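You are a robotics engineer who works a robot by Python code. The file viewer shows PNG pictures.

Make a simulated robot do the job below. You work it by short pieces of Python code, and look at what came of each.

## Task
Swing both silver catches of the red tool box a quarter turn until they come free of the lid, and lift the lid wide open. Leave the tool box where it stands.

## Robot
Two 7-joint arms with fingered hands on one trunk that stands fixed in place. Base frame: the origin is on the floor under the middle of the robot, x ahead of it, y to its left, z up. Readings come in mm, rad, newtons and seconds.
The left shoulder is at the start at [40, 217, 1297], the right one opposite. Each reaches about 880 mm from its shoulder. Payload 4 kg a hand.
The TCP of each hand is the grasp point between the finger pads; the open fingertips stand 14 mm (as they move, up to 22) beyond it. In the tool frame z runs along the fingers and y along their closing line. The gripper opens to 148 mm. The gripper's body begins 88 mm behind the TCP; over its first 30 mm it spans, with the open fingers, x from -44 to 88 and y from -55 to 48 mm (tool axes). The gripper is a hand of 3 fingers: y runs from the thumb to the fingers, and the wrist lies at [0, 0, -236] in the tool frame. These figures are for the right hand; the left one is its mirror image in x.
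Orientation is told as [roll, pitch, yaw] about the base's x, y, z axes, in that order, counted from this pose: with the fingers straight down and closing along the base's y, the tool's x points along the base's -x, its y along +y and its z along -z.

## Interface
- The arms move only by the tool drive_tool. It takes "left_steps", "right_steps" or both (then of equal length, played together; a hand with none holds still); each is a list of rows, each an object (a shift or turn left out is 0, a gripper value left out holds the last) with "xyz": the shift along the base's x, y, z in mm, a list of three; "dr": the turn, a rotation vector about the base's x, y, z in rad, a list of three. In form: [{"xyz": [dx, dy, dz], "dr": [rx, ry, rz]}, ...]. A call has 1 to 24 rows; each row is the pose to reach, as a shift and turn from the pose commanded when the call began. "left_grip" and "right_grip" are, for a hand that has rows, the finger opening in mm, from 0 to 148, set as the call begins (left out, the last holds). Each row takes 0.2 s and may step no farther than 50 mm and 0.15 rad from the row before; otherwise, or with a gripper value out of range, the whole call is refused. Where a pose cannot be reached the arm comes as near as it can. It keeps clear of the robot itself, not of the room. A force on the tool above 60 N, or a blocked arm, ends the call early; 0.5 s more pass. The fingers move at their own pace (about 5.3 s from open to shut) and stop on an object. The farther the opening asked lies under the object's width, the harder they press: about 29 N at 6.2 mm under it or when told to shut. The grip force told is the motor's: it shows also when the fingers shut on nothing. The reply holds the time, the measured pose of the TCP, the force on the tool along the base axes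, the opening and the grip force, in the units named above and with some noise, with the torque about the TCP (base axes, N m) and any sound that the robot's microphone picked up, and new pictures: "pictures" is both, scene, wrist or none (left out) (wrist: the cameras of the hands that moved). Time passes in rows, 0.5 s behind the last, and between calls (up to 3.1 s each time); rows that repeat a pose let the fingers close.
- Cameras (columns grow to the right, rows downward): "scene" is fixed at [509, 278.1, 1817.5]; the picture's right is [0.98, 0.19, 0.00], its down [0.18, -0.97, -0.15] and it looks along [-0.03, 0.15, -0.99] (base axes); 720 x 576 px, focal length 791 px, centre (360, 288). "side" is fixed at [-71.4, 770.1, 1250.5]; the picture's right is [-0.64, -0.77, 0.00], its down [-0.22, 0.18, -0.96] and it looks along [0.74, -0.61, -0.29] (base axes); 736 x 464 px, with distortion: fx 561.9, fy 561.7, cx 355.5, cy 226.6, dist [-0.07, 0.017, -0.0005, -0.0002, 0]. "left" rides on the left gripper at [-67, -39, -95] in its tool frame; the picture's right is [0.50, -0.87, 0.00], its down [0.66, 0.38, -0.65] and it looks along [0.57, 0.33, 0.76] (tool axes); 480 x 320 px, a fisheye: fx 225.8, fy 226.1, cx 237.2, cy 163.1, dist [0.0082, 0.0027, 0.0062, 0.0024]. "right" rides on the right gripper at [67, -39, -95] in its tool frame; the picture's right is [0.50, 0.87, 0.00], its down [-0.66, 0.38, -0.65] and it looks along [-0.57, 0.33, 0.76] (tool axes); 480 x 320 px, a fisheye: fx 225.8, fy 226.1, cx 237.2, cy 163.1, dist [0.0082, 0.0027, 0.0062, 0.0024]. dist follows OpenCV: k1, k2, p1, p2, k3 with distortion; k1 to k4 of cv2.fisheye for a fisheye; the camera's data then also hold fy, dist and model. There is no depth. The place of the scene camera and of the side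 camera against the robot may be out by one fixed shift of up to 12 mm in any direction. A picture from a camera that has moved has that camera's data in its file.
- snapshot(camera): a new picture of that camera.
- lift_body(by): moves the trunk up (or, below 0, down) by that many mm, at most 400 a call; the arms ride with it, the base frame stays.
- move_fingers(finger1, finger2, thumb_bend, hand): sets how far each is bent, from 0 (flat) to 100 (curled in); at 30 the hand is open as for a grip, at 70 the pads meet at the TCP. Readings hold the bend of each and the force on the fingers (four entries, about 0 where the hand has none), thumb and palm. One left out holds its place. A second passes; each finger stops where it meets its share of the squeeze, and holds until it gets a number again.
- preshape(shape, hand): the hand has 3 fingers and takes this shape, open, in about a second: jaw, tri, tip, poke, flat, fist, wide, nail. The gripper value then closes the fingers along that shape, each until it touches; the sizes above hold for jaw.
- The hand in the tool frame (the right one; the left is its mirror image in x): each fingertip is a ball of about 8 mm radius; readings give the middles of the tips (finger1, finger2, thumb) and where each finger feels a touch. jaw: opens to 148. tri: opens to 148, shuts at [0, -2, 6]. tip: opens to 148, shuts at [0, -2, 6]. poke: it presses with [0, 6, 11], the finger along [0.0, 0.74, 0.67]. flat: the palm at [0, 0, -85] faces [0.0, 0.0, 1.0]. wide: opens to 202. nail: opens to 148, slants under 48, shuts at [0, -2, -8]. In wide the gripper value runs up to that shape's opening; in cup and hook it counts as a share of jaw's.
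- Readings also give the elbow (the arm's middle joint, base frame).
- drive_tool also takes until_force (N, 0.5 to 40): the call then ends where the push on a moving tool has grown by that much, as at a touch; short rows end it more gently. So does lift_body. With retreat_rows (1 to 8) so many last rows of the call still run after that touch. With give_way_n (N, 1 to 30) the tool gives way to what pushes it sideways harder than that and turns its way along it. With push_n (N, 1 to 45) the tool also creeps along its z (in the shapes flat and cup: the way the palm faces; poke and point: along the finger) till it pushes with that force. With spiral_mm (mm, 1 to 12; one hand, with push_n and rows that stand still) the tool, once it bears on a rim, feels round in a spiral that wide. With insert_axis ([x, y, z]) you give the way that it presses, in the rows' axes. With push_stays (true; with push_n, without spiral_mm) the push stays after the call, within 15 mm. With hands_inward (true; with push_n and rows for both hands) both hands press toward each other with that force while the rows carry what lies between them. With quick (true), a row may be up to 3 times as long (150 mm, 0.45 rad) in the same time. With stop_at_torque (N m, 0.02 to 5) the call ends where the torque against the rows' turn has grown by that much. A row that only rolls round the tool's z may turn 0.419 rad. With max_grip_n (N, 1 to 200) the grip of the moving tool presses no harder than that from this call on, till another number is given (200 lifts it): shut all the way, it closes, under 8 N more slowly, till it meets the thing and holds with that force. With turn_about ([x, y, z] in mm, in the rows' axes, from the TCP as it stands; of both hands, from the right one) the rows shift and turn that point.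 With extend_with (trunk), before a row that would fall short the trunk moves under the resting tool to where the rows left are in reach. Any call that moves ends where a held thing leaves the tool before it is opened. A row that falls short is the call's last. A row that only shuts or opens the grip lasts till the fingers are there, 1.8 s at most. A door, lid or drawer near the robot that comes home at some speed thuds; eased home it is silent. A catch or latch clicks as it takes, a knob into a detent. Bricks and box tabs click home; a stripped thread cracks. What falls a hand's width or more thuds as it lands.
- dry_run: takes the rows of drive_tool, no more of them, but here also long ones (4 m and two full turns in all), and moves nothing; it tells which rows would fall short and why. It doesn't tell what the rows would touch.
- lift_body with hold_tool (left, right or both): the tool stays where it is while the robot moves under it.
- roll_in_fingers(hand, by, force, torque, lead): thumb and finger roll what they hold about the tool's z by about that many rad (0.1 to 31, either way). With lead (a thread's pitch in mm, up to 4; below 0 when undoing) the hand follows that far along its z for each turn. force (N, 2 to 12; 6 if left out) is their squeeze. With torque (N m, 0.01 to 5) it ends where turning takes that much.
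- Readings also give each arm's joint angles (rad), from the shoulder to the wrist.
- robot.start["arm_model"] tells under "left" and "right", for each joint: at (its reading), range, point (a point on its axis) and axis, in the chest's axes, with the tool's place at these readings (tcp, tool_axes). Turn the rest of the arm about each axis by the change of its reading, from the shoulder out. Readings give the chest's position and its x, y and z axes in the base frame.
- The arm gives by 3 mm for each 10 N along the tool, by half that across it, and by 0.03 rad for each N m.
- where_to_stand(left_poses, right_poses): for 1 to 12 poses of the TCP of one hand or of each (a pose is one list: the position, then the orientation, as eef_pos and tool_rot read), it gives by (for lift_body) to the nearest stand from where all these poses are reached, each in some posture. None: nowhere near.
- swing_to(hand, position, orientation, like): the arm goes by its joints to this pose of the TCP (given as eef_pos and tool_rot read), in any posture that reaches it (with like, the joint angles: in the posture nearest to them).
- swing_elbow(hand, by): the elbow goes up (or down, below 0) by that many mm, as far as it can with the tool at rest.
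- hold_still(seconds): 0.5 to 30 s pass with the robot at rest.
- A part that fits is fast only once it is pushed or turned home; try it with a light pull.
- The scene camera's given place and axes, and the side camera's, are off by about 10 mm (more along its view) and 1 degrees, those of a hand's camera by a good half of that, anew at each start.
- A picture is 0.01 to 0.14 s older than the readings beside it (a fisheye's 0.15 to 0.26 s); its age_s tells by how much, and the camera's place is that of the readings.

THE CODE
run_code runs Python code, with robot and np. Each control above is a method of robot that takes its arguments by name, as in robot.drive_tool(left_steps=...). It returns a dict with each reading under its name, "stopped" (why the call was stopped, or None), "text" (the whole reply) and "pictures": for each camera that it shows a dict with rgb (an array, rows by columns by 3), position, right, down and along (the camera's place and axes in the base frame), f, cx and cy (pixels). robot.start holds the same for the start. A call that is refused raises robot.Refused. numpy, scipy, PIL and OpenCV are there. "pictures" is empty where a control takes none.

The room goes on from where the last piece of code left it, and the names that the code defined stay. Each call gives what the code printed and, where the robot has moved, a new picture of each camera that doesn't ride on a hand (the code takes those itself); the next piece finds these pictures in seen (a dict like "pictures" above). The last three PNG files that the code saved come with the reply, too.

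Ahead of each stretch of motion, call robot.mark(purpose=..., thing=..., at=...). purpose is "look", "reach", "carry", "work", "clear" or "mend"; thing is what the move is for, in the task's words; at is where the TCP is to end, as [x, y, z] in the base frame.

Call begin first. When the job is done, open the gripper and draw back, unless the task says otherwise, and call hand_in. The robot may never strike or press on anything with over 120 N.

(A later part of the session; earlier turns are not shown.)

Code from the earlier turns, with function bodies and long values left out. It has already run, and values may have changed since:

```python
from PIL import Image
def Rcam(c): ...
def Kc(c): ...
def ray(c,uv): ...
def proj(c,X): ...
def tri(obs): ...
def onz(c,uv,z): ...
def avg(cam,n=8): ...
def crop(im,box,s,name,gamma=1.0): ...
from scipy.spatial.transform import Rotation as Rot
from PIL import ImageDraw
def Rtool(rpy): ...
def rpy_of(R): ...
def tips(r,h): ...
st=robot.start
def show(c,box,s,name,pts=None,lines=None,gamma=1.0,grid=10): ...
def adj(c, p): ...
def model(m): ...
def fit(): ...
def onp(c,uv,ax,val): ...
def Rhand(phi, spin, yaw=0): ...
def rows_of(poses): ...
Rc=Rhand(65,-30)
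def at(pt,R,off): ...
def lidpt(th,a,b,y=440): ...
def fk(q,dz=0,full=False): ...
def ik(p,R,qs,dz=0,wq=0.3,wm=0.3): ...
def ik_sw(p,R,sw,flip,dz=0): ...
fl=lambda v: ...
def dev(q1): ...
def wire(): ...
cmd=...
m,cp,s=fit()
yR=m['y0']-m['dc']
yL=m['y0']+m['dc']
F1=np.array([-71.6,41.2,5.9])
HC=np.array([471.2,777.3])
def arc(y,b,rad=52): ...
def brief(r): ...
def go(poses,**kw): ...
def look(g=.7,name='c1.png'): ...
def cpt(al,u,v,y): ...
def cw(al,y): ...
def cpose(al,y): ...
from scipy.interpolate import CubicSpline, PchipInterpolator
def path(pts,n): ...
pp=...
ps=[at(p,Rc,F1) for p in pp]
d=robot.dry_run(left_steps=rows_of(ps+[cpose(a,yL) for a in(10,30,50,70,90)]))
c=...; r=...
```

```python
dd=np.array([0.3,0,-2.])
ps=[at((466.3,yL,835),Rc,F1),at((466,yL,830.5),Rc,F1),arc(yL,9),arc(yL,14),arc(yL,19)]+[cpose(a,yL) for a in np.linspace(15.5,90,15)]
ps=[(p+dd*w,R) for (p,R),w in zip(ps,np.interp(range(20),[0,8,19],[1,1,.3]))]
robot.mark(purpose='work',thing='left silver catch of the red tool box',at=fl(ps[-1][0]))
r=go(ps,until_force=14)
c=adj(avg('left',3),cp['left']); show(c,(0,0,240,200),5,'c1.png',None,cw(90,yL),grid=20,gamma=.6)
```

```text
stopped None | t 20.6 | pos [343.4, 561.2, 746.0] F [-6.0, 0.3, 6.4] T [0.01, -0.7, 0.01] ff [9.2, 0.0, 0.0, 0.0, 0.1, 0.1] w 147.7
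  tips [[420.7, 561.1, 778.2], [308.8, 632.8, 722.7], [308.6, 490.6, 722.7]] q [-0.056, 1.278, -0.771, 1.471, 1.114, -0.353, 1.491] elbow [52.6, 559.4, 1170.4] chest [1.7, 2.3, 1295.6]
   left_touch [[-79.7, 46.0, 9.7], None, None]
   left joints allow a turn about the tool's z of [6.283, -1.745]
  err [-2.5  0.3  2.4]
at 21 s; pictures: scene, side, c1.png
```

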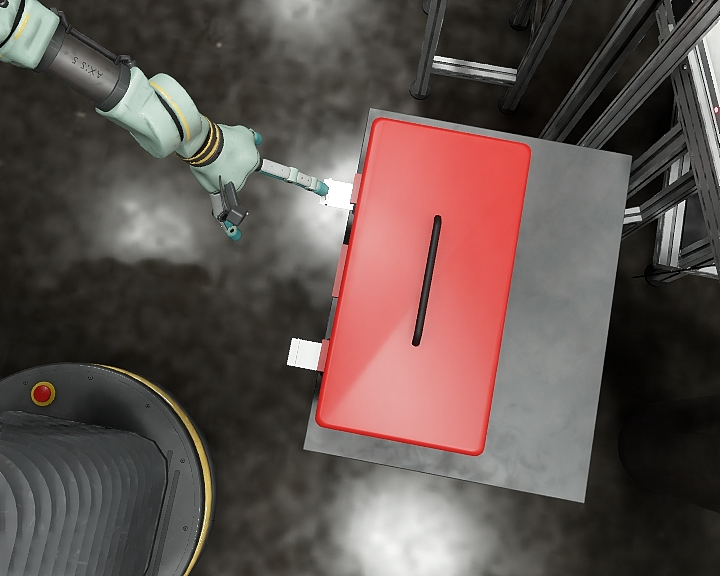

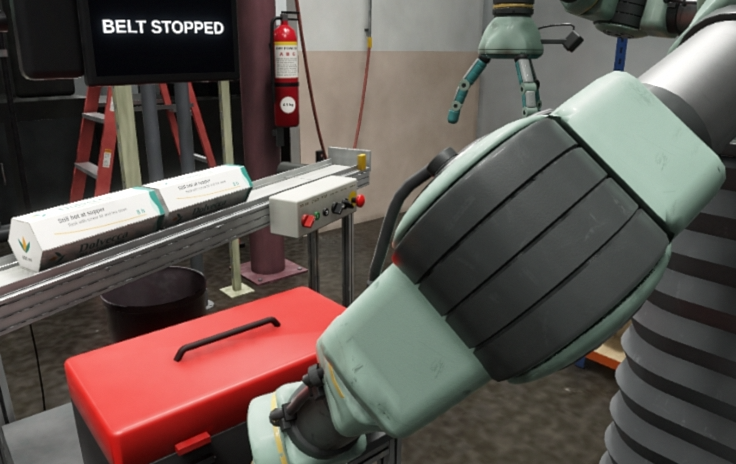

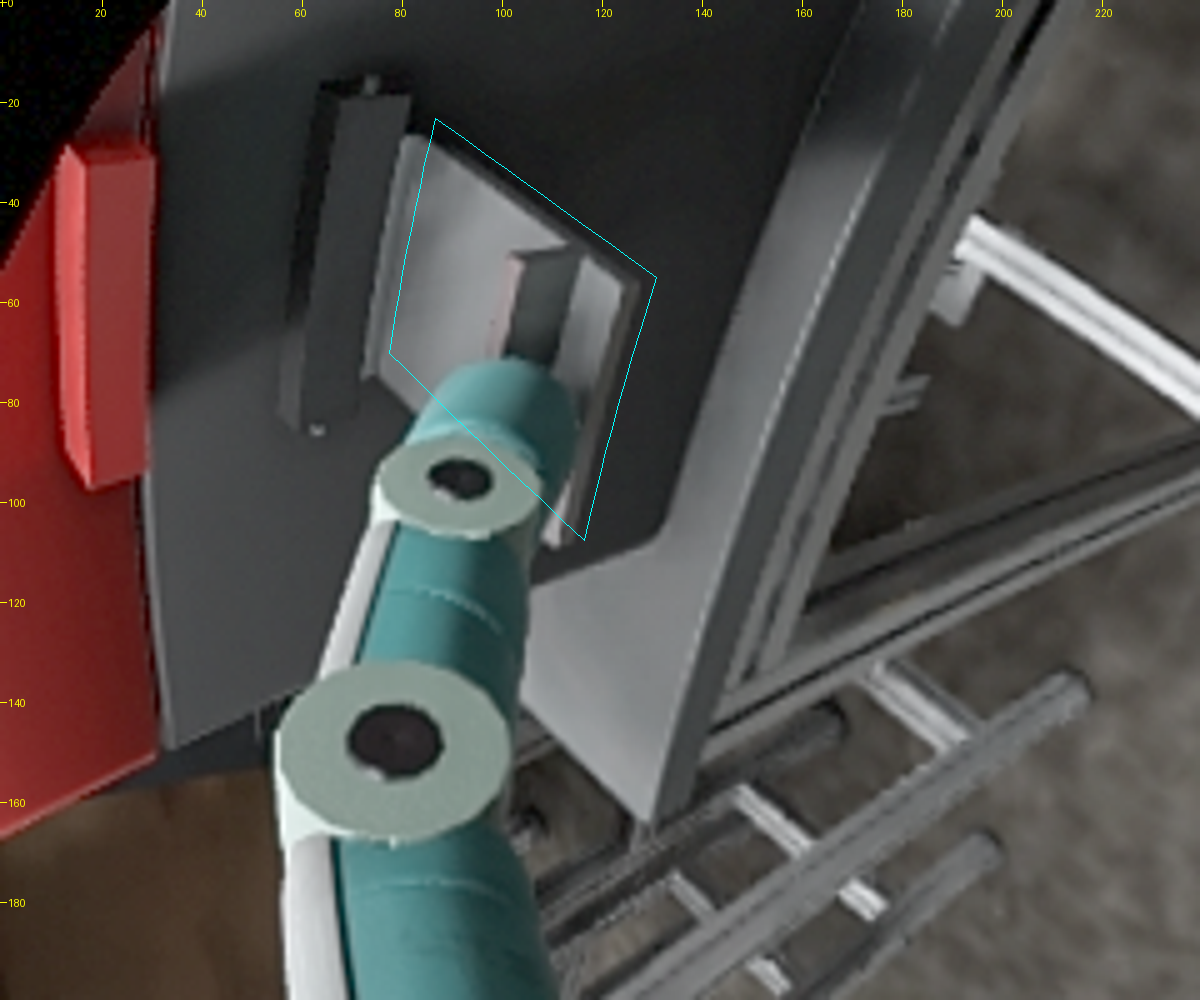

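```python
from scipy.spatial.transform import Slerp
H=np.array([683,805.]); YG=440
def fchain(rho):
    da=np.radians(np.interp(rho,[70,82],[0,12]))
    t=np.array([rho,6.]);d=t-21.5*np.array([np.sin(da),np.cos(da)]);b=np.array([38,-88.]);v=d-b;L=np.linalg.norm(v);v/=L
    x=min((50**2-34**2+L*L)/(2*L),50);h=np.sqrt(2500-x*x);mj=b+v*x+h*np.array([v[1],-v[0]])
    return np.vstack([np.linspace(b,mj,8),np.linspace(mj,d,8),np.linspace(d,t,8)])
def handpts(p,R,w):
    ch=fchain(w/2+8);out=[]
    for u in[(-.866,.5),(.866,.5),(0,-1)]: out.append(np.c_[ch[:,0]*u[0],ch[:,0]*u[1],ch[:,1]])
    out.append([[-72,-42,-100]]);return np.vstack(out)@R.T+p
def bd(P,lo,hi): return np.linalg.norm(np.maximum(np.maximum(np.array(lo)-P,P-np.array(hi)),0),axis=1).min()-8
Rg=Rhand(18,-90);W0=92;TH=np.array([0,-(W0/2+8),6.])
pg=at((450,YG,796.5),Rg,TH)[0];print(pg)
p0=cmd['p'].copy();n=16
pp=path([p0,p0+[-7,-1,16],p0+[-2,-30,66],pg+[-62,32,6],pg+[-25,4,1],pg],n)
t=np.clip((np.arange(1,n+1)-1.5)/(n-3),0,1);t=.5*t+.5*(3*t*t-2*t**3)
RR=Slerp([0,1],Rot.from_matrix([cmd['R'],Rg]))(t).as_matrix()
ps=list(zip(pp,RR))
for i,(p,R) in enumerate(ps):
    P_=handpts(p,R,max(W0,148-5.6*(i+1)));print(i,p.round(),'catch',round(bd(P_,(421,542,765),(475,580,779))),'box',round(bd(P_,(475,248,680),(683,650,860))),'step',round(Rot.from_matrix(R@(RR[i-1] if i else cmd['R']).T).magnitude(),3))
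more=[(lidpt(th,a,b),Rhand(ph,-90)) for th,a,b,ph in[(0,207,45,18),(20,203,45,26),(40,200,45,36),(60,195,45,45),(80,195,50,50),(95,190,55,50),(105,190,55,45)]]
print(robot.dry_run(left_steps=rows_of(ps+more))['text'])
```

```text
[460.9805786  440.         849.71115385]
0 [343. 561. 749.] catch -4 box 50 step 0.0
1 [339. 560. 758.] catch 4 box 57 step 0.028
2 [339. 558. 769.] catch 16 box 60 step 0.071
3 [340. 551. 783.] catch 32 box 64 step 0.089
4 [342. 540. 799.] catch 50 box 67 step 0.104
5 [345. 529. 812.] catch 70 box 69 step 0.114
6 [352. 517. 826.] catch 78 box 68 step 0.121
7 [364. 503. 839.] catch 76 box 63 step 0.125
8 [379. 490. 850.] catch 77 box 57 step 0.125
9 [394. 477. 855.] catch 80 box 49 step 0.121
10 [407. 464. 855.] catch 85 box 41 step 0.114
11 [421. 452. 853.] catch 91 box 30 step 0.104
12 [434. 445. 851.] catch 95 box 21 step 0.089
13 [445. 442. 850.] catch 95 box 13 step 0.071
14 [455. 440. 850.] catch 95 box 7 step 0.028
15 [461. 440. 850.] catch 95 box 6 step 0.0
every row is in reach
left fingertips at the last pose, as now bent (base frame): [[819.0, 367.0, 1000.0], [819.0, 511.0, 999.0], [732.0, 440.0, 912.0]]
at 21 s; pictures: scene, side
```

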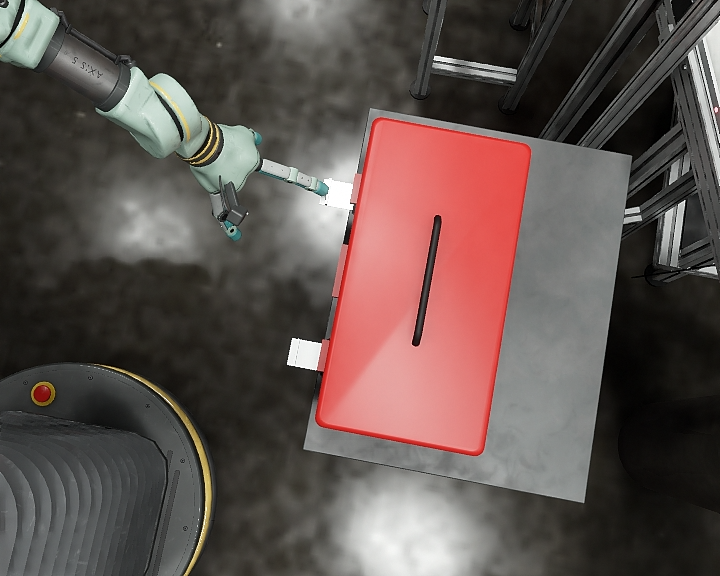

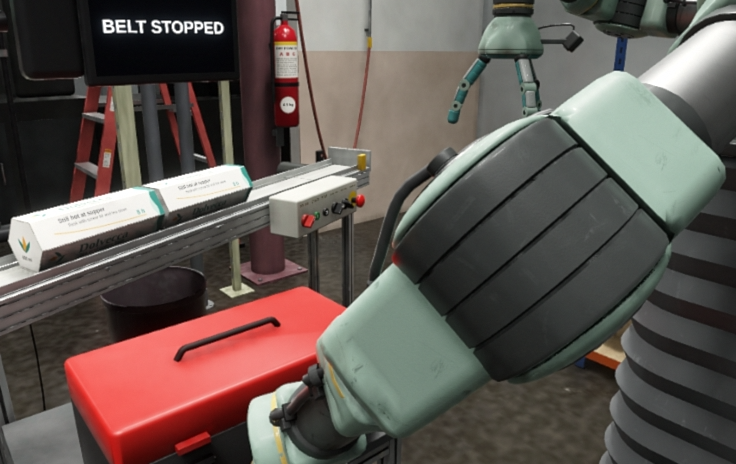

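```python
robot.mark(purpose='reach',thing='lid of the red tool box',at=fl(at((466,YG,796.5),Rg,TH)[0]))
r=go(ps,left_grip=W0)
print(r['left_fingertips'])
def tabw():
    c=[(465,414,807),(465,414,815),(465,484,815),(465,484,807)]
    return [(c[i],c[(i+1)%4]) for i in range(4)]+[((465,414,807),(475.2,414,807)),((475.2,380,805),(475.2,520,805))]
c=adj(avg('left',3),cp['left']); show(c,(0,0,480,320),3,'c1.png',handpts(np.array(r['left_eef_pos']),Rtool(r['left_tool_rot']),W0)[[7,15,23,31,39,47,55,63,71]],tabw(),grid=20,gamma=.6)
```

```text
stopped None | t 24.4 | pos [461.3, 439.8, 848.9] F [-0.1, -0.1, 0.5] T [-0.02, 0.0, 0.02] ff [0.0, 0.0, 0.0, 0.0, 0.0, 0.1] w 92.6
  tips [[475.4, 392.9, 872.4], [475.3, 487.6, 872.9], [449.6, 440.3, 795.8]] q [-0.344, 0.744, -0.094, 1.702, -0.764, -0.185, 1.593] elbow [-23.8, 462.2, 1035.0] chest [5.0, 1.9, 1294.8]
   left joints allow a turn about the tool's z of [5.76, -3.84]
  err [ 0.3 -0.2 -0.8]
[[-47.0, 26.6, 6.0], [47.7, 27.3, 5.9], [0.7, -54.1, 5.4]]
at 24 s; pictures: scene, side, c1.png
```

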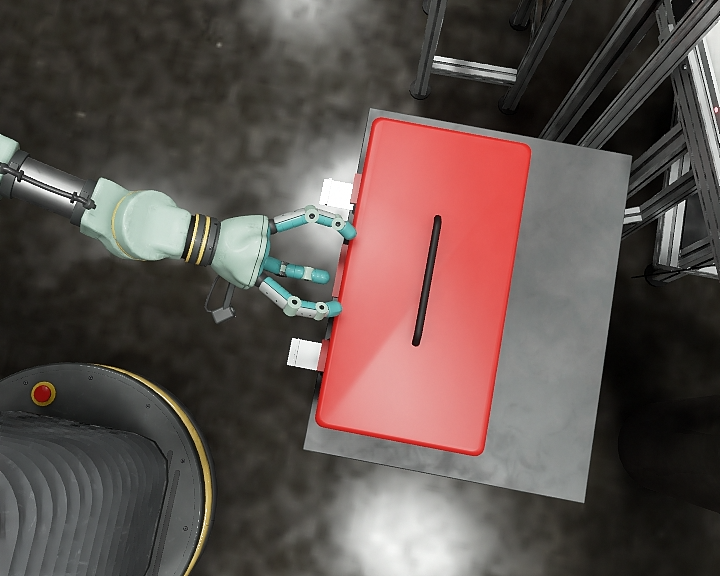

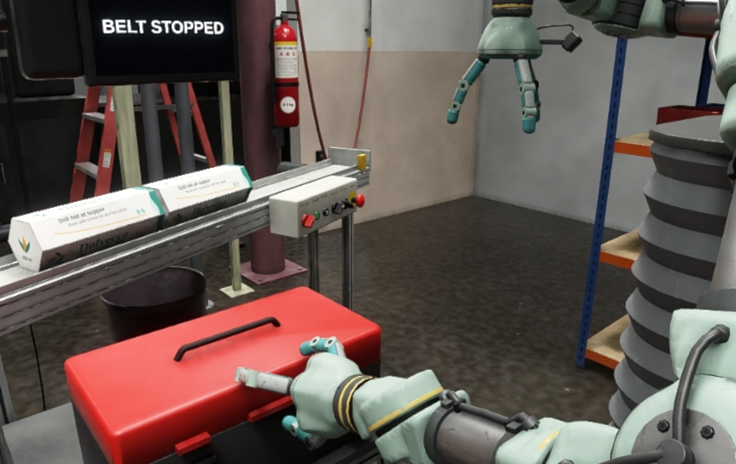

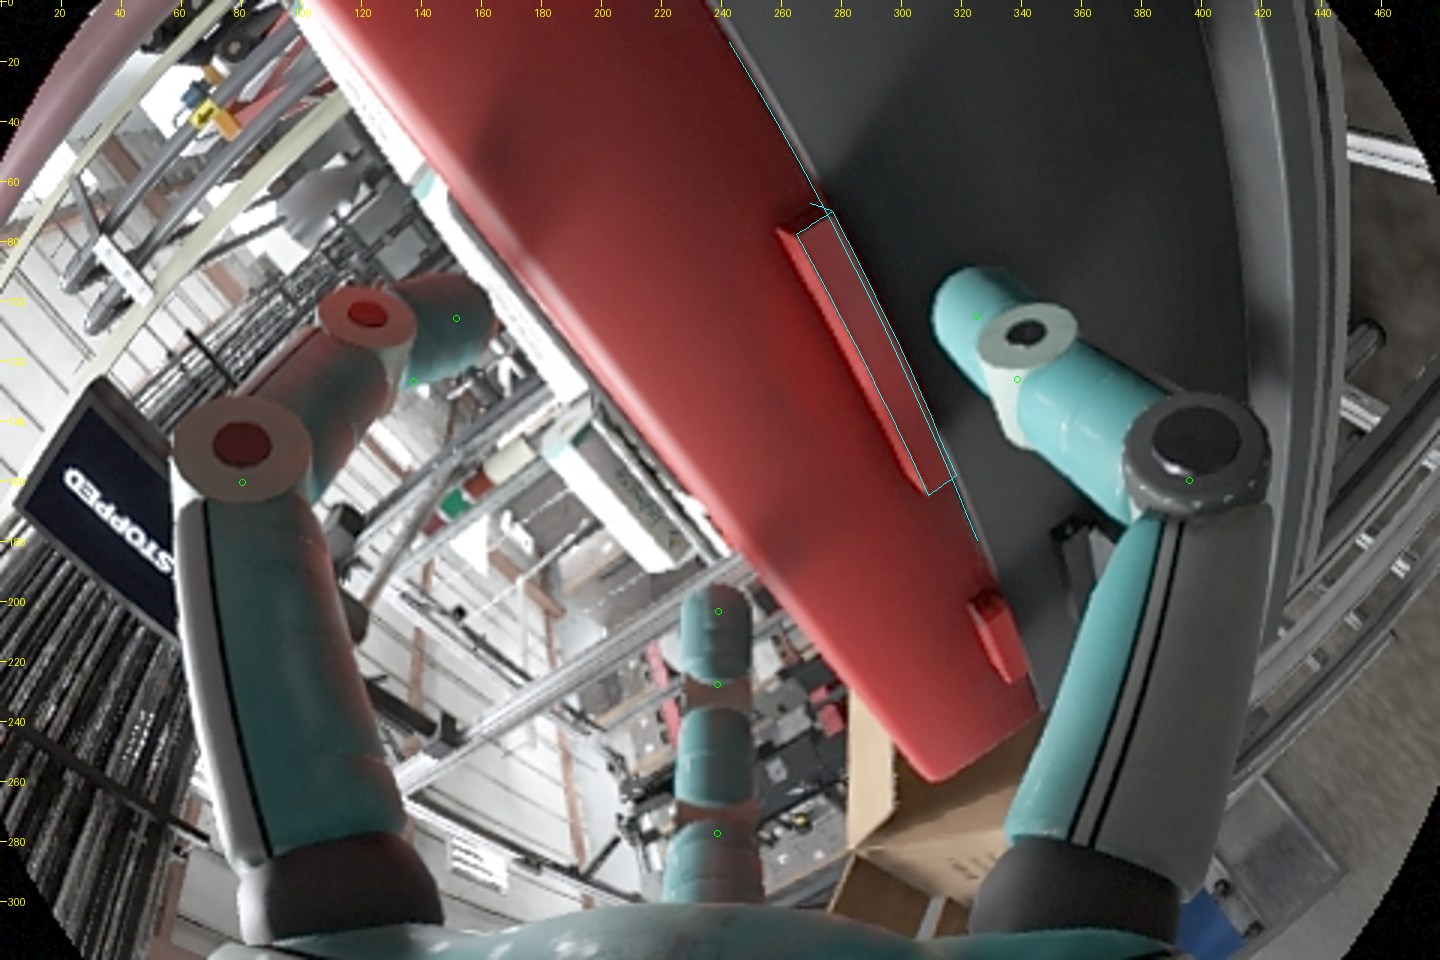

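```python
def lp(th,a,b,ph,w=W0): return at(lidpt(th,a,b,YG),Rhand(ph,-90),np.array([0,-(w/2+8),5.6]))
r=go([lp(0,226,-8.5,18),lp(0,220,-8.5,18),lp(0,215.7,-8,18)],until_force=4)
robot.mark(purpose='work',thing='lid of the red tool box',at=fl(lidpt(100,190,55)))
r=go([lp(t,a,-6,18+t*.25) for t,a in[(1,215.7),(2.3,215.7),(3.6,215.7),(4.9,215.5),(6.2,214.5),(7.4,213),(8.6,211.5),(9.8,210)]],until_force=18)
c=look(.6)
```

```text
stopped None | t 25.6 | pos [478.5, 440.6, 849.4] F [-0.2, -0.1, 0.6] T [0.01, -0.02, 0.03] ff [0.0, 0.0, 0.0, 0.1, 0.0, 0.0] w 92.6
  tips [[492.7, 393.7, 873.0], [492.5, 488.4, 873.3], [466.7, 441.1, 796.3]] q [-0.281, 0.759, -0.145, 1.669, -0.73, -0.201, 1.588] elbow [-7.0, 463.9, 1032.8] chest [5.1, 1.8, 1294.8]
   left joints allow a turn about the tool's z of [5.76, -3.84]
  err [-0.2  0.6 -0.7]
stopped None | t 27.8 | pos [487.7, 439.3, 885.0] F [-2.8, -0.4, -1.6] T [-0.03, 0.1, -0.01] ff [0.0, 0.0, 0.1, 0.0, 3.9, 0.0] w 92.4
  tips [[502.9, 392.3, 907.7], [502.8, 487.0, 908.4], [473.5, 440.0, 832.5]] q [-0.234, 0.969, -0.305, 1.801, -0.489, -0.421, 1.656] elbow [17.2, 513.8, 1081.9] chest [4.6, 2.1, 1295.0]
   left_touch [None, None, [-0.3, -48.0, 4.8]]
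   left joints allow a turn about the tool's z of [5.76, -3.665]
  err [-1.  -0.7 -2.4]
at 28 s; pictures: scene, side, c1.png
```

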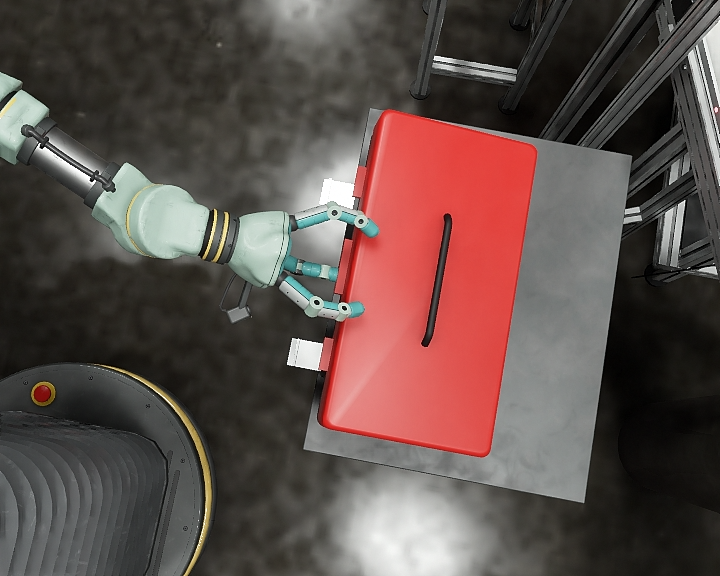

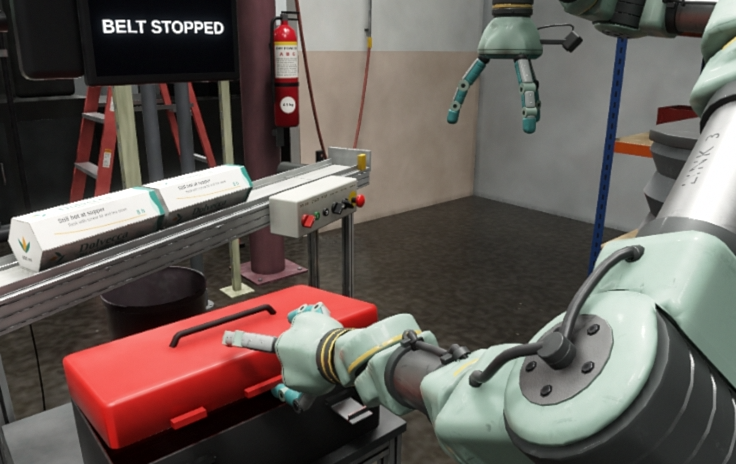

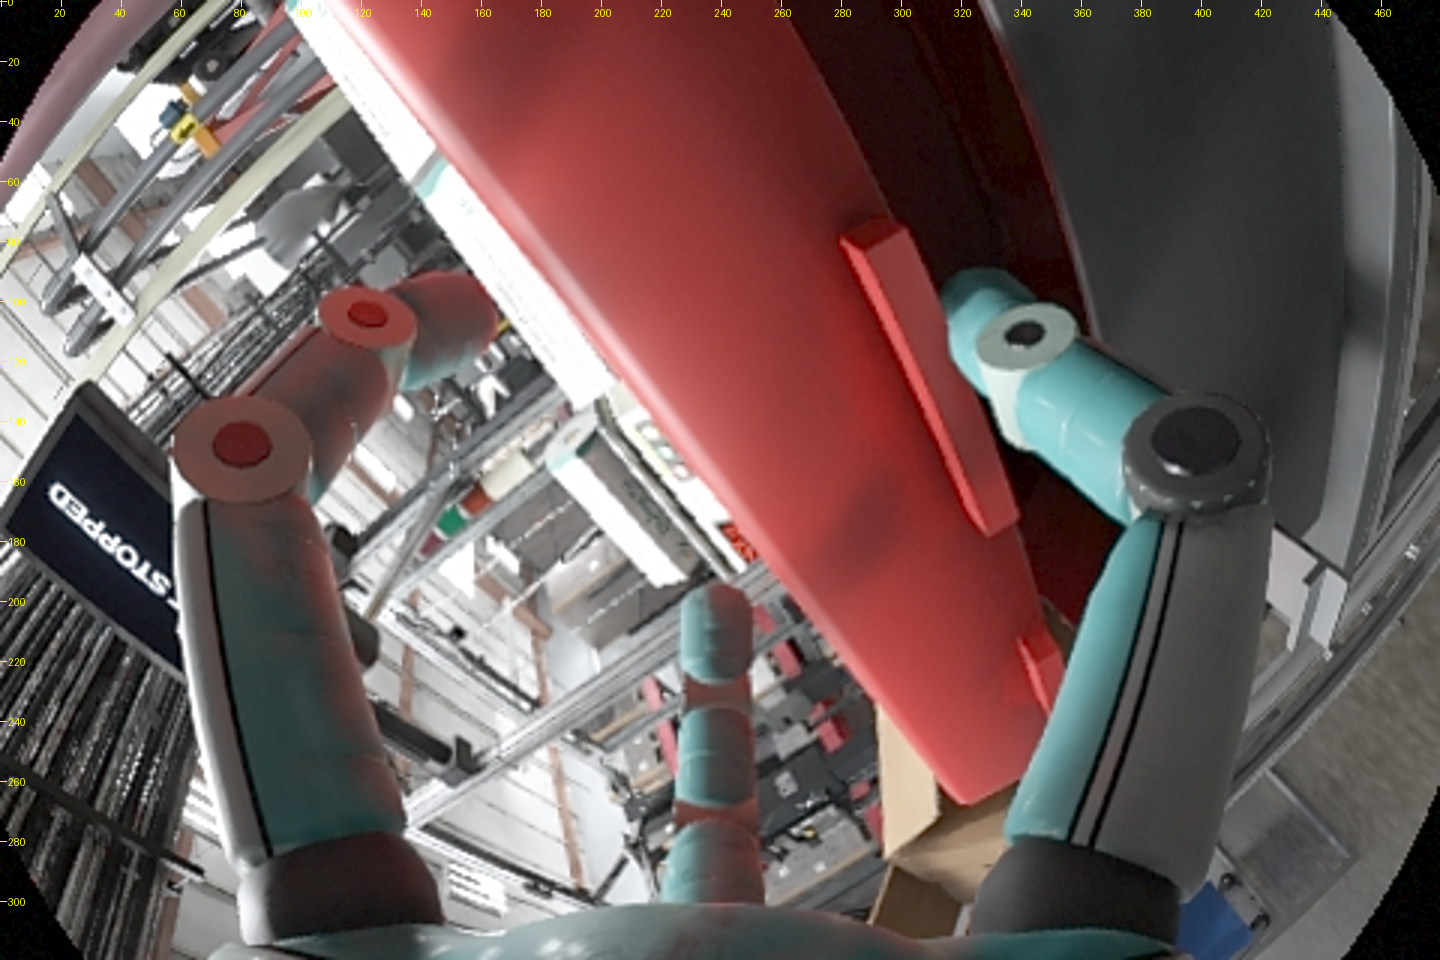

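```python
ths=np.linspace(9.8,46,11)[1:]
ps=[lp(t,np.interp(t,[9.8,46],[210,196]),np.interp(t,[9.8,46],[-6,-6]),np.interp(t,[9.8,46],[20.45,42])) for t in ths]
d=robot.dry_run(left_steps=rows_of(ps));print(d['text'])
r=go(ps,until_force=15)
def lidw(th):
    y0=m['y0'];L=[]
    for yc,w in[(y0,35),(yR,20),(yL,20)]:
        c=[lidpt(th,H[0]-465,807-H[1],yc-w),lidpt(th,H[0]-465,815-H[1],yc-w),lidpt(th,H[0]-465,815-H[1],yc+w),lidpt(th,H[0]-465,807-H[1],yc+w)]
        L+=[(c[i],c[(i+1)%4]) for i in range(4)]
    for z in(805,860):
        c=[lidpt(th,H[0]-475.2,z-H[1],y0-201),lidpt(th,H[0]-682.3,z-H[1],y0-201),lidpt(th,H[0]-682.3,z-H[1],y0+201),lidpt(th,H[0]-475.2,z-H[1],y0+201)]
        L+=[(c[i],c[(i+1)%4]) for i in range(4)]
    L.append((lidpt(th,H[0]-578.6,862-H[1],y0-79),lidpt(th,H[0]-578.6,862-H[1],y0+79)))
    return L
C={k:adj(avg(k,4),cp[k]) for k in['scene','side','left']}
show(C['left'],(0,0,480,320),3,'c1.png',None,lidw(45),grid=20,gamma=.6)
show(C['side'],(20,150,460,464),3,'c2.png',None,lidw(45),grid=20,gamma=.6)
show(C['scene'],(290,40,660,520),2.5,'c3.png',None,lidw(45),grid=20)
```

```text
every row is in reach
left fingertips at the last pose, as now bent (base frame): [[597.0, 393.0, 1002.0], [597.0, 487.0, 1002.0], [543.0, 440.0, 942.0]]
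stopped None | t 33.7 | pos [573.8, 439.8, 984.7] F [-1.7, -0.6, -0.8] T [0.0, 0.02, -0.02] ff [0.0, 0.1, 0.1, 0.0, 1.1, 0.1] w 90.8
  tips [[596.1, 392.9, 1000.7], [596.5, 487.6, 1000.7], [541.1, 439.7, 941.7]] q [0.634, 1.218, -0.873, 1.833, 0.911, -0.892, 1.035] elbow [145.5, 551.2, 1190.5] chest [5.8, 2.4, 1295.2]
   left_touch [None, None, [-0.8, -48.0, -2.3]]
   left joints allow a turn about the tool's z of [4.887, -5.061]
  err [-0.7 -0.2 -1. ]
at 34 s; pictures: scene, side, c1.png, c2.png, c3.png
```

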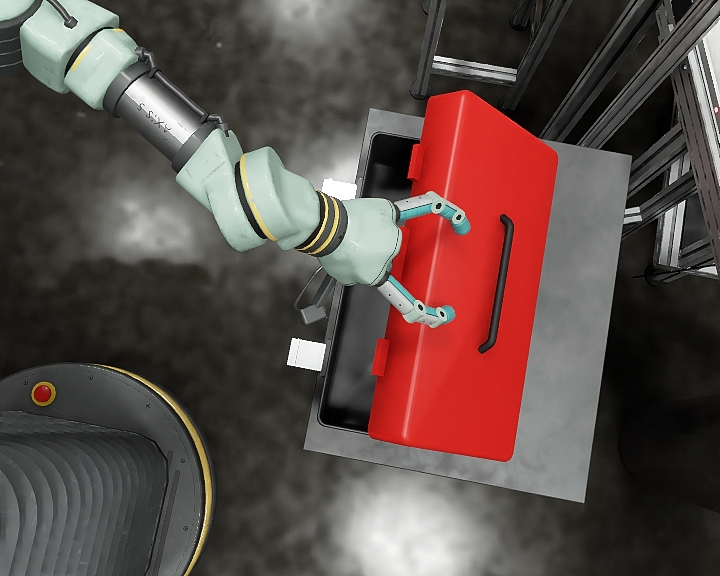

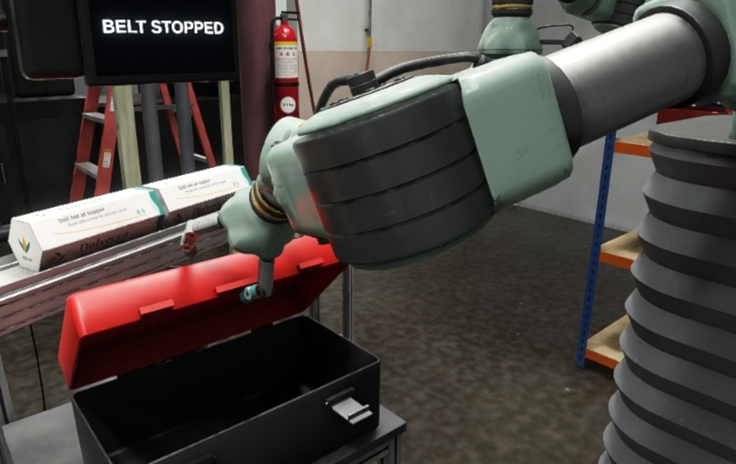

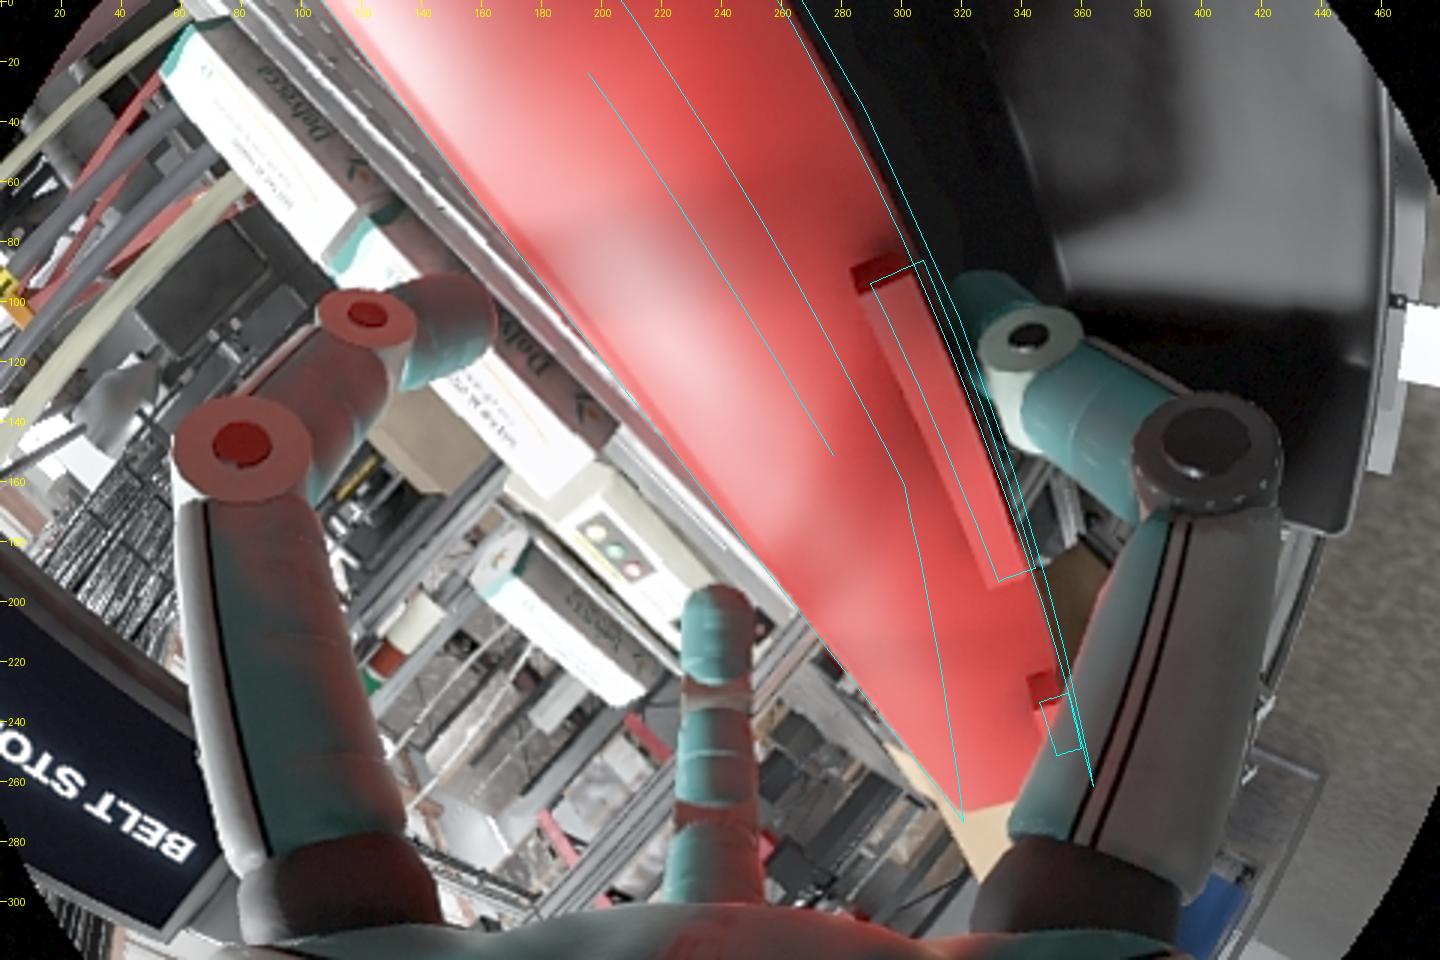

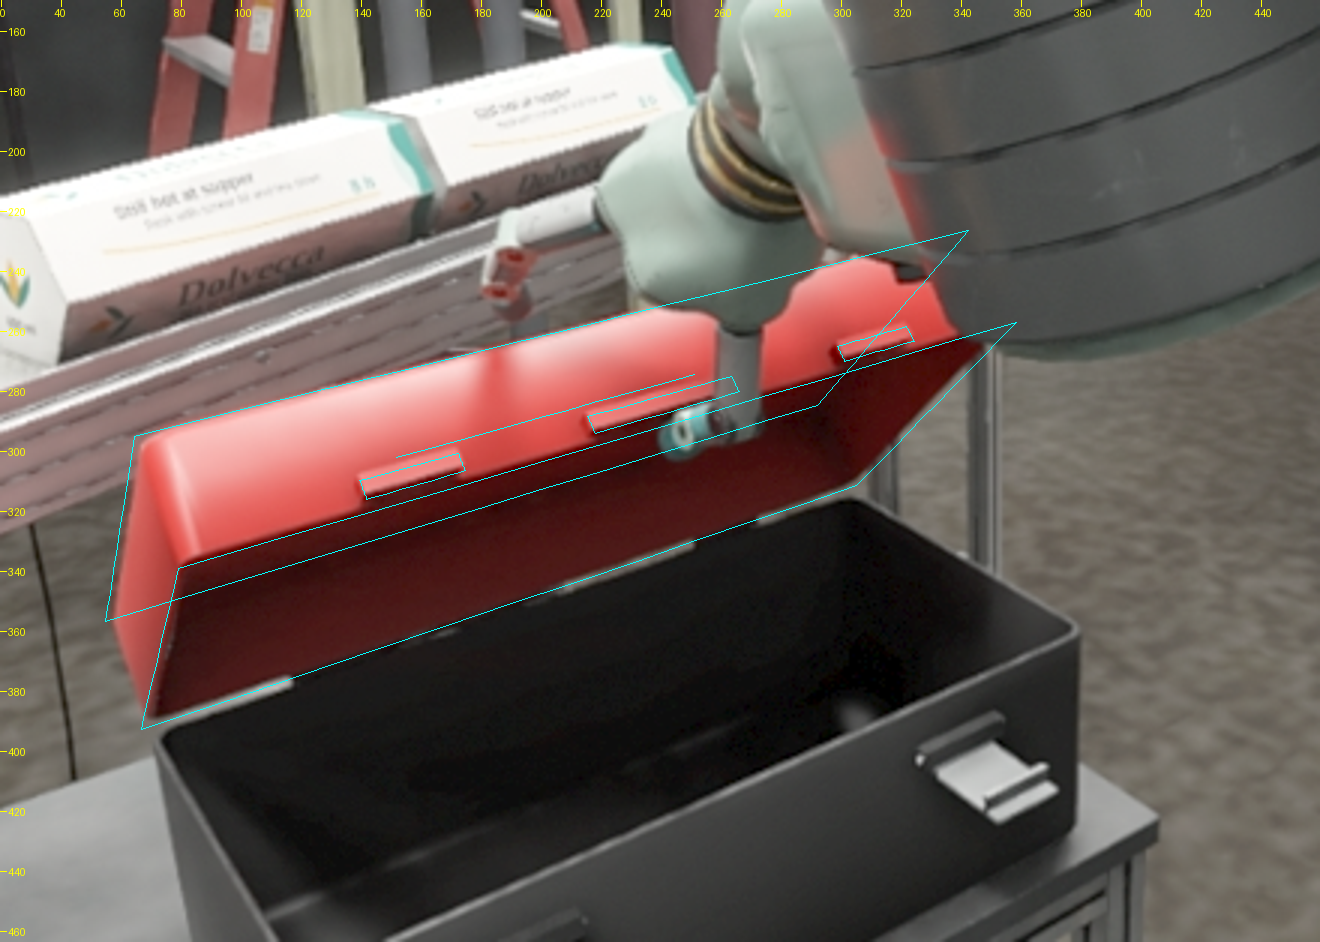

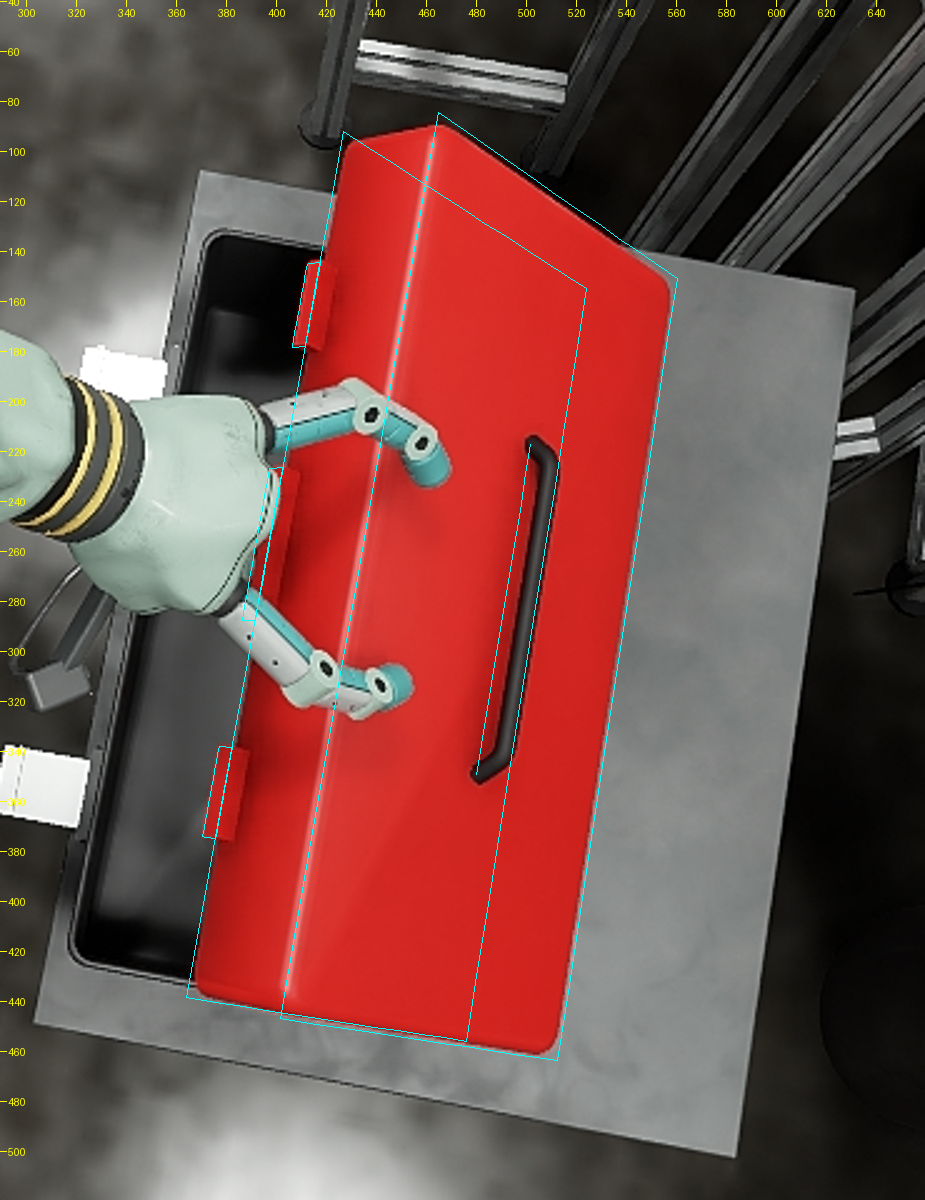

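```python
from scipy.optimize import brentq
from scipy.spatial.distance import cdist
H=np.array([684.5,805.]);AF=H[0]-475.2
prof=np.vstack([np.linspace((AF,0),(AF,45),30),[(AF-10+10*np.cos(t),45+10*np.sin(t)) for t in np.linspace(0,np.pi/2,12)],np.linspace((AF-10,55),(120,55),50),np.linspace((AF-5,0),(AF-5,50),30),np.linspace((AF-5,50),(120,50),50),np.linspace((AF-5,0),(AF,0),4),np.linspace((AF,2),(AF+10,2),8),np.linspace((AF+10,2),(AF+10,10),6)])
def prof_w(th): return np.array([lidpt(th,a,b)[[0,2]] for a,b in prof])
def clear(th,pose,w=W0):
    P_=handpts(*pose,w)[:,[0,2]];Dm=cdist(P_,prof_w(th)).min(1)
    return Dm[48:72].min()-7,Dm[:24].min()-8,Dm[72]
FF=np.array([0,27,6.])
def cage(th,ph,af):
    f=lambda b:at(lidpt(th,af,b,YG),Rhand(ph,-90),FF)
    b=55
    while clear(th,f(b))[0]>0 and b<120: b+=.5
    return f(b),b
plan=[]
for th in np.arange(50,121,5.):
    ph=np.interp(th,[46,60,75,90,100,110,120],[42,53,62,64,58,46,32]);af=np.interp(th,[46,60,120],[202,194,192])
    ps_,b=cage(th,ph,af);W=ps_[0]-236*ps_[1][:,2]
    play=next((d for d in np.arange(0,20,.5) if clear(th+d,ps_)[1]<0),99)
    print(th,round(ph),'b',b,'TCP',ps_[0].round(),'clr',np.round(clear(th,ps_),1),'play',play,'wrist',round(np.linalg.norm(W-[40.6,216.4,1296])));plan.append(ps_)
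print(robot.dry_run(left_steps=rows_of(plan))['text'])
I=Image.new('RGB',(1500,600),'white');d=ImageDraw.Draw(I)
for k,i in enumerate([4,8,10,12]):
    th=50+5*i;c0=plan[i][0][[0,2]]
    f=lambda p:(220+370*k+(p[0]-c0[0])*2.2,300-(p[1]-c0[1])*2.2)
    for p in prof_w(th): x,y=f(p);d.ellipse([x-1,y-1,x+1,y+1],fill='red')
    for p in handpts(*plan[i],W0)[:,[0,2]]: x,y=f(p);d.ellipse([x-17,y-17,x+17,y+17],outline='teal')
I.save('c1.png')
```

```text
50.0 45 b 75.0 TCP [590. 440. 991.] clr [-0.2 11.9 80.3] play 4.0 wrist 464
55.0 49 b 75.5 TCP [609. 440. 996.] clr [-0.3 12.1 76.1] play 4.0 wrist 486
60.0 53 b 76.0 TCP [ 628.  440. 1000.] clr [-0.1 12.1 71.9] play 4.0 wrist 510
65.0 56 b 77.0 TCP [ 647.  440. 1003.] clr [-0.4 12.8 69.1] play 4.0 wrist 533
70.0 59 b 79.0 TCP [ 666.  440. 1005.] clr [-0.2 14.3 66.2] play 4.5 wrist 559
75.0 62 b 81.0 TCP [ 686.  440. 1005.] clr [-0.1 15.8 63.1] play 5.5 wrist 585
80.0 63 b 87.0 TCP [ 710.  440. 1003.] clr [-0.2 20.3 56.1] play 7.0 wrist 609
85.0 63 b 94.0 TCP [734. 440. 999.] clr [-0.1 25.3 48.2] play 9.5 wrist 635
90.0 64 b 99.5 TCP [757. 440. 992.] clr [-0.2 28.9 40.3] play 11.5 wrist 659
95.0 61 b 100.0 TCP [774. 440. 981.] clr [-0.  26.1 29.4] play 11.5 wrist 667
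100.0 58 b 102.5 TCP [793. 440. 968.] clr [-0.  23.9 22.5] play 12.0 wrist 678
105.0 52 b 92.0 TCP [798. 440. 955.] clr [-0.2  8.4 34.3] play 4.5 wrist 670
110.0 46 b 79.0 TCP [801. 440. 944.] clr [-0.5 -7.  54. ] play 0.0 wrist 662
115.0 39 b 67.0 TCP [805. 440. 934.] clr [-0.1 -7.5 74.9] play 0.0 wrist 658
120.0 32 b 120.0 TCP [865. 440. 892.] clr [ 0.7 -7.4 38.3] play 0.0 wrist 720
left hand would fall short: row 9, 10, 11, 12, 13, 14, 15 (row 9: the arm is stretched; short by 12.0 mm and 0.0 rad; no clear posture reaches the last pose from here; with extend_with the robot looks for a place from which the rows are in reach)
left fingertips at the last pose, as now bent (base frame): [[884.0, 393.0, 911.0], [884.0, 487.0, 911.0], [841.0, 440.0, 843.0]]
at 34 s; pictures: scene, side, c1.png
```

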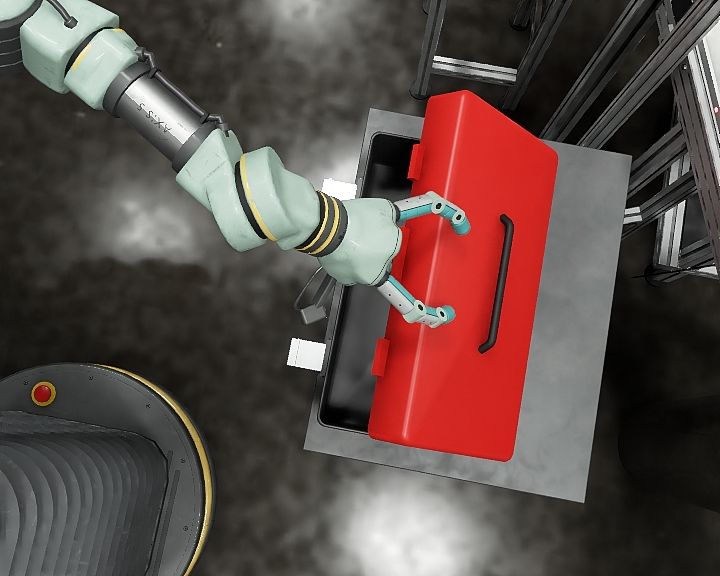

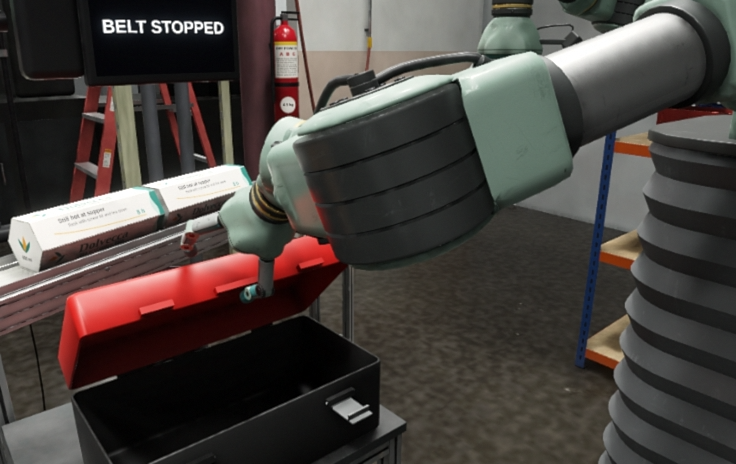

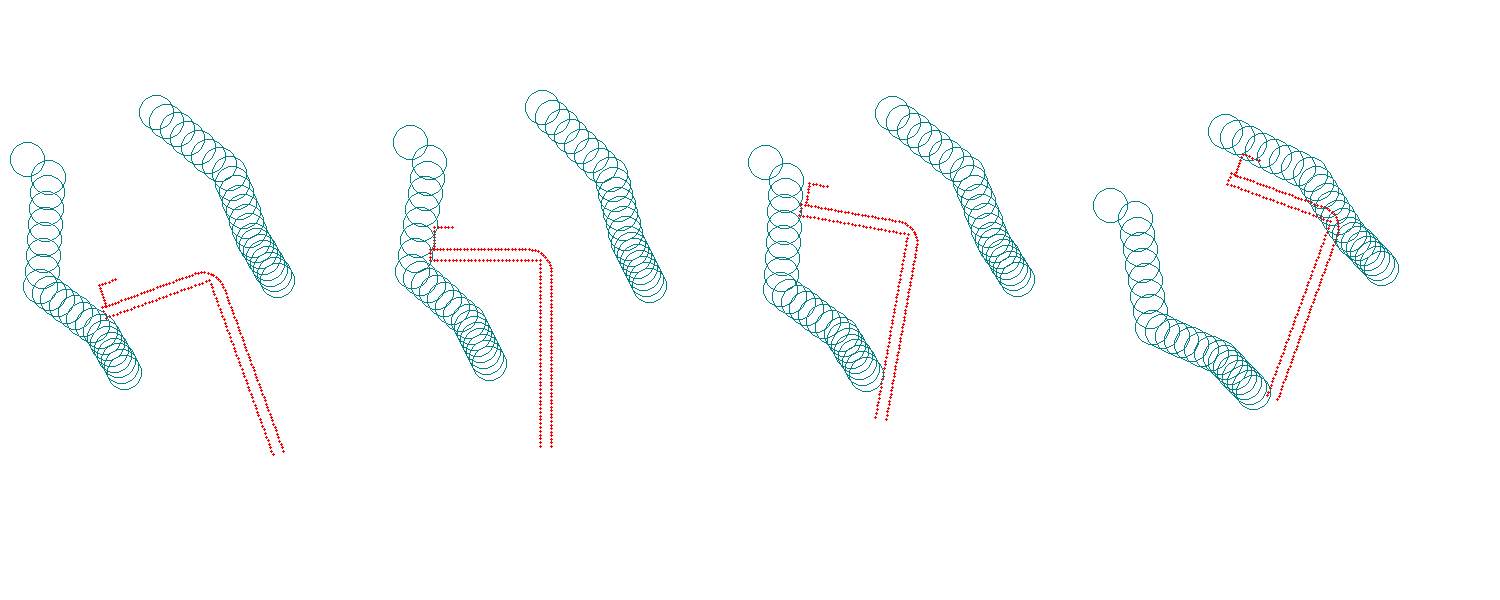

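```python
def hook(th,ph,af):
    f=lambda b:at(lidpt(th,af,b,YG),Rhand(ph,-90),FF)
    b=100
    while clear(th,f(b))[1]>0 and b>40: b-=.5
    return f(b),b
for th in (85,90,95,100,105,110,115):
  for ph in(60,55,50,45,40,35):
    for af in (204,):
        ps_,b=hook(th,ph,af);W=ps_[0]-236*ps_[1][:,2];wd=np.linalg.norm(W-[40.6,216.4,1296])
        play=next((d for d in np.arange(0,25,.5) if clear(th-d,ps_)[0]<0),99)
        if 590<wd<665: print(th,ph,af,'b',b,'TCP',ps_[0].round(),'clr',np.round(clear(th,ps_),1),'play',play,'wrist',round(wd),round(np.linalg.norm((W-[40.6,216.4,1296])[:2])))
```

```text
85 60 204 b 62.5 TCP [ 703.  440. 1005.] clr [18.  -0.2 69.7] play 7.0 wrist 594 588
90 60 204 b 63.0 TCP [ 721.  440. 1001.] clr [21.5 -0.  66.7] play 9.0 wrist 612 605
90 55 204 b 63.5 TCP [722. 440. 998.] clr [25.8 -0.1 64.3] play 10.5 wrist 600 590
95 60 204 b 63.5 TCP [739. 440. 994.] clr [25.8 -0.1 64.3] play 10.5 wrist 630 622
95 55 204 b 64.5 TCP [741. 440. 992.] clr [30.1 -0.  62.3] play 10.0 wrist 618 608
95 50 204 b 65.5 TCP [743. 440. 990.] clr [34.7 -0.1 61.2] play 10.5 wrist 607 594
95 45 204 b 67.0 TCP [746. 440. 988.] clr [28.1 -0.2 59.4] play 10.5 wrist 600 583
95 40 204 b 69.5 TCP [750. 440. 985.] clr [20.  -0.1 56.9] play 8.5 wrist 595 574
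95 35 204 b 72.5 TCP [754. 440. 983.] clr [11.  -0.2 54.3] play 5.0 wrist 593 566
100 60 204 b 64.5 TCP [757. 440. 986.] clr [30.1 -0.  62.3] play 10.0 wrist 647 639
100 55 204 b 65.5 TCP [759. 440. 984.] clr [34.7 -0.1 61.2] play 10.5 wrist 636 624
100 50 204 b 67.0 TCP [761. 440. 982.] clr [28.1 -0.2 59.4] play 10.5 wrist 626 611
100 45 204 b 69.5 TCP [765. 440. 979.] clr [20.  -0.1 56.9] play 8.5 wrist 619 601
100 40 204 b 72.5 TCP [769. 440. 976.] clr [11.  -0.2 54.3] play 5.0 wrist 615 592
100 35 204 b 76.0 TCP [774. 440. 974.] clr [ 1.2 -0.  52.4] play 1.0 wrist 614 585
105 60 204 b 65.5 TCP [774. 440. 977.] clr [34.7 -0.1 61.2] play 10.5 wrist 665 655
105 55 204 b 67.0 TCP [776. 440. 974.] clr [28.1 -0.2 59.4] play 10.5 wrist 654 641
105 50 204 b 69.5 TCP [780. 440. 971.] clr [20.  -0.1 56.9] play 8.5 wrist 645 629
105 45 204 b 72.5 TCP [784. 440. 968.] clr [11.  -0.2 54.3] play 5.0 wrist 639 618
105 40 204 b 76.0 TCP [789. 440. 966.] clr [ 1.2 -0.  52.4] play 1.0 wrist 635 610
105 35 204 b 79.5 TCP [794. 440. 963.] clr [-5.9 -0.2 52.4] play 0.0 wrist 634 603
110 50 204 b 72.5 TCP [798. 440. 959.] clr [11.  -0.2 54.3] play 5.0 wrist 664 646
110 45 204 b 76.0 TCP [802. 440. 956.] clr [ 1.2 -0.  52.4] play 1.0 wrist 659 636
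110 40 204 b 79.5 TCP [807. 440. 953.] clr [-5.9 -0.2 52.4] play 0.0 wrist 656 627
at 34 s; pictures: none, as the robot has not moved
```

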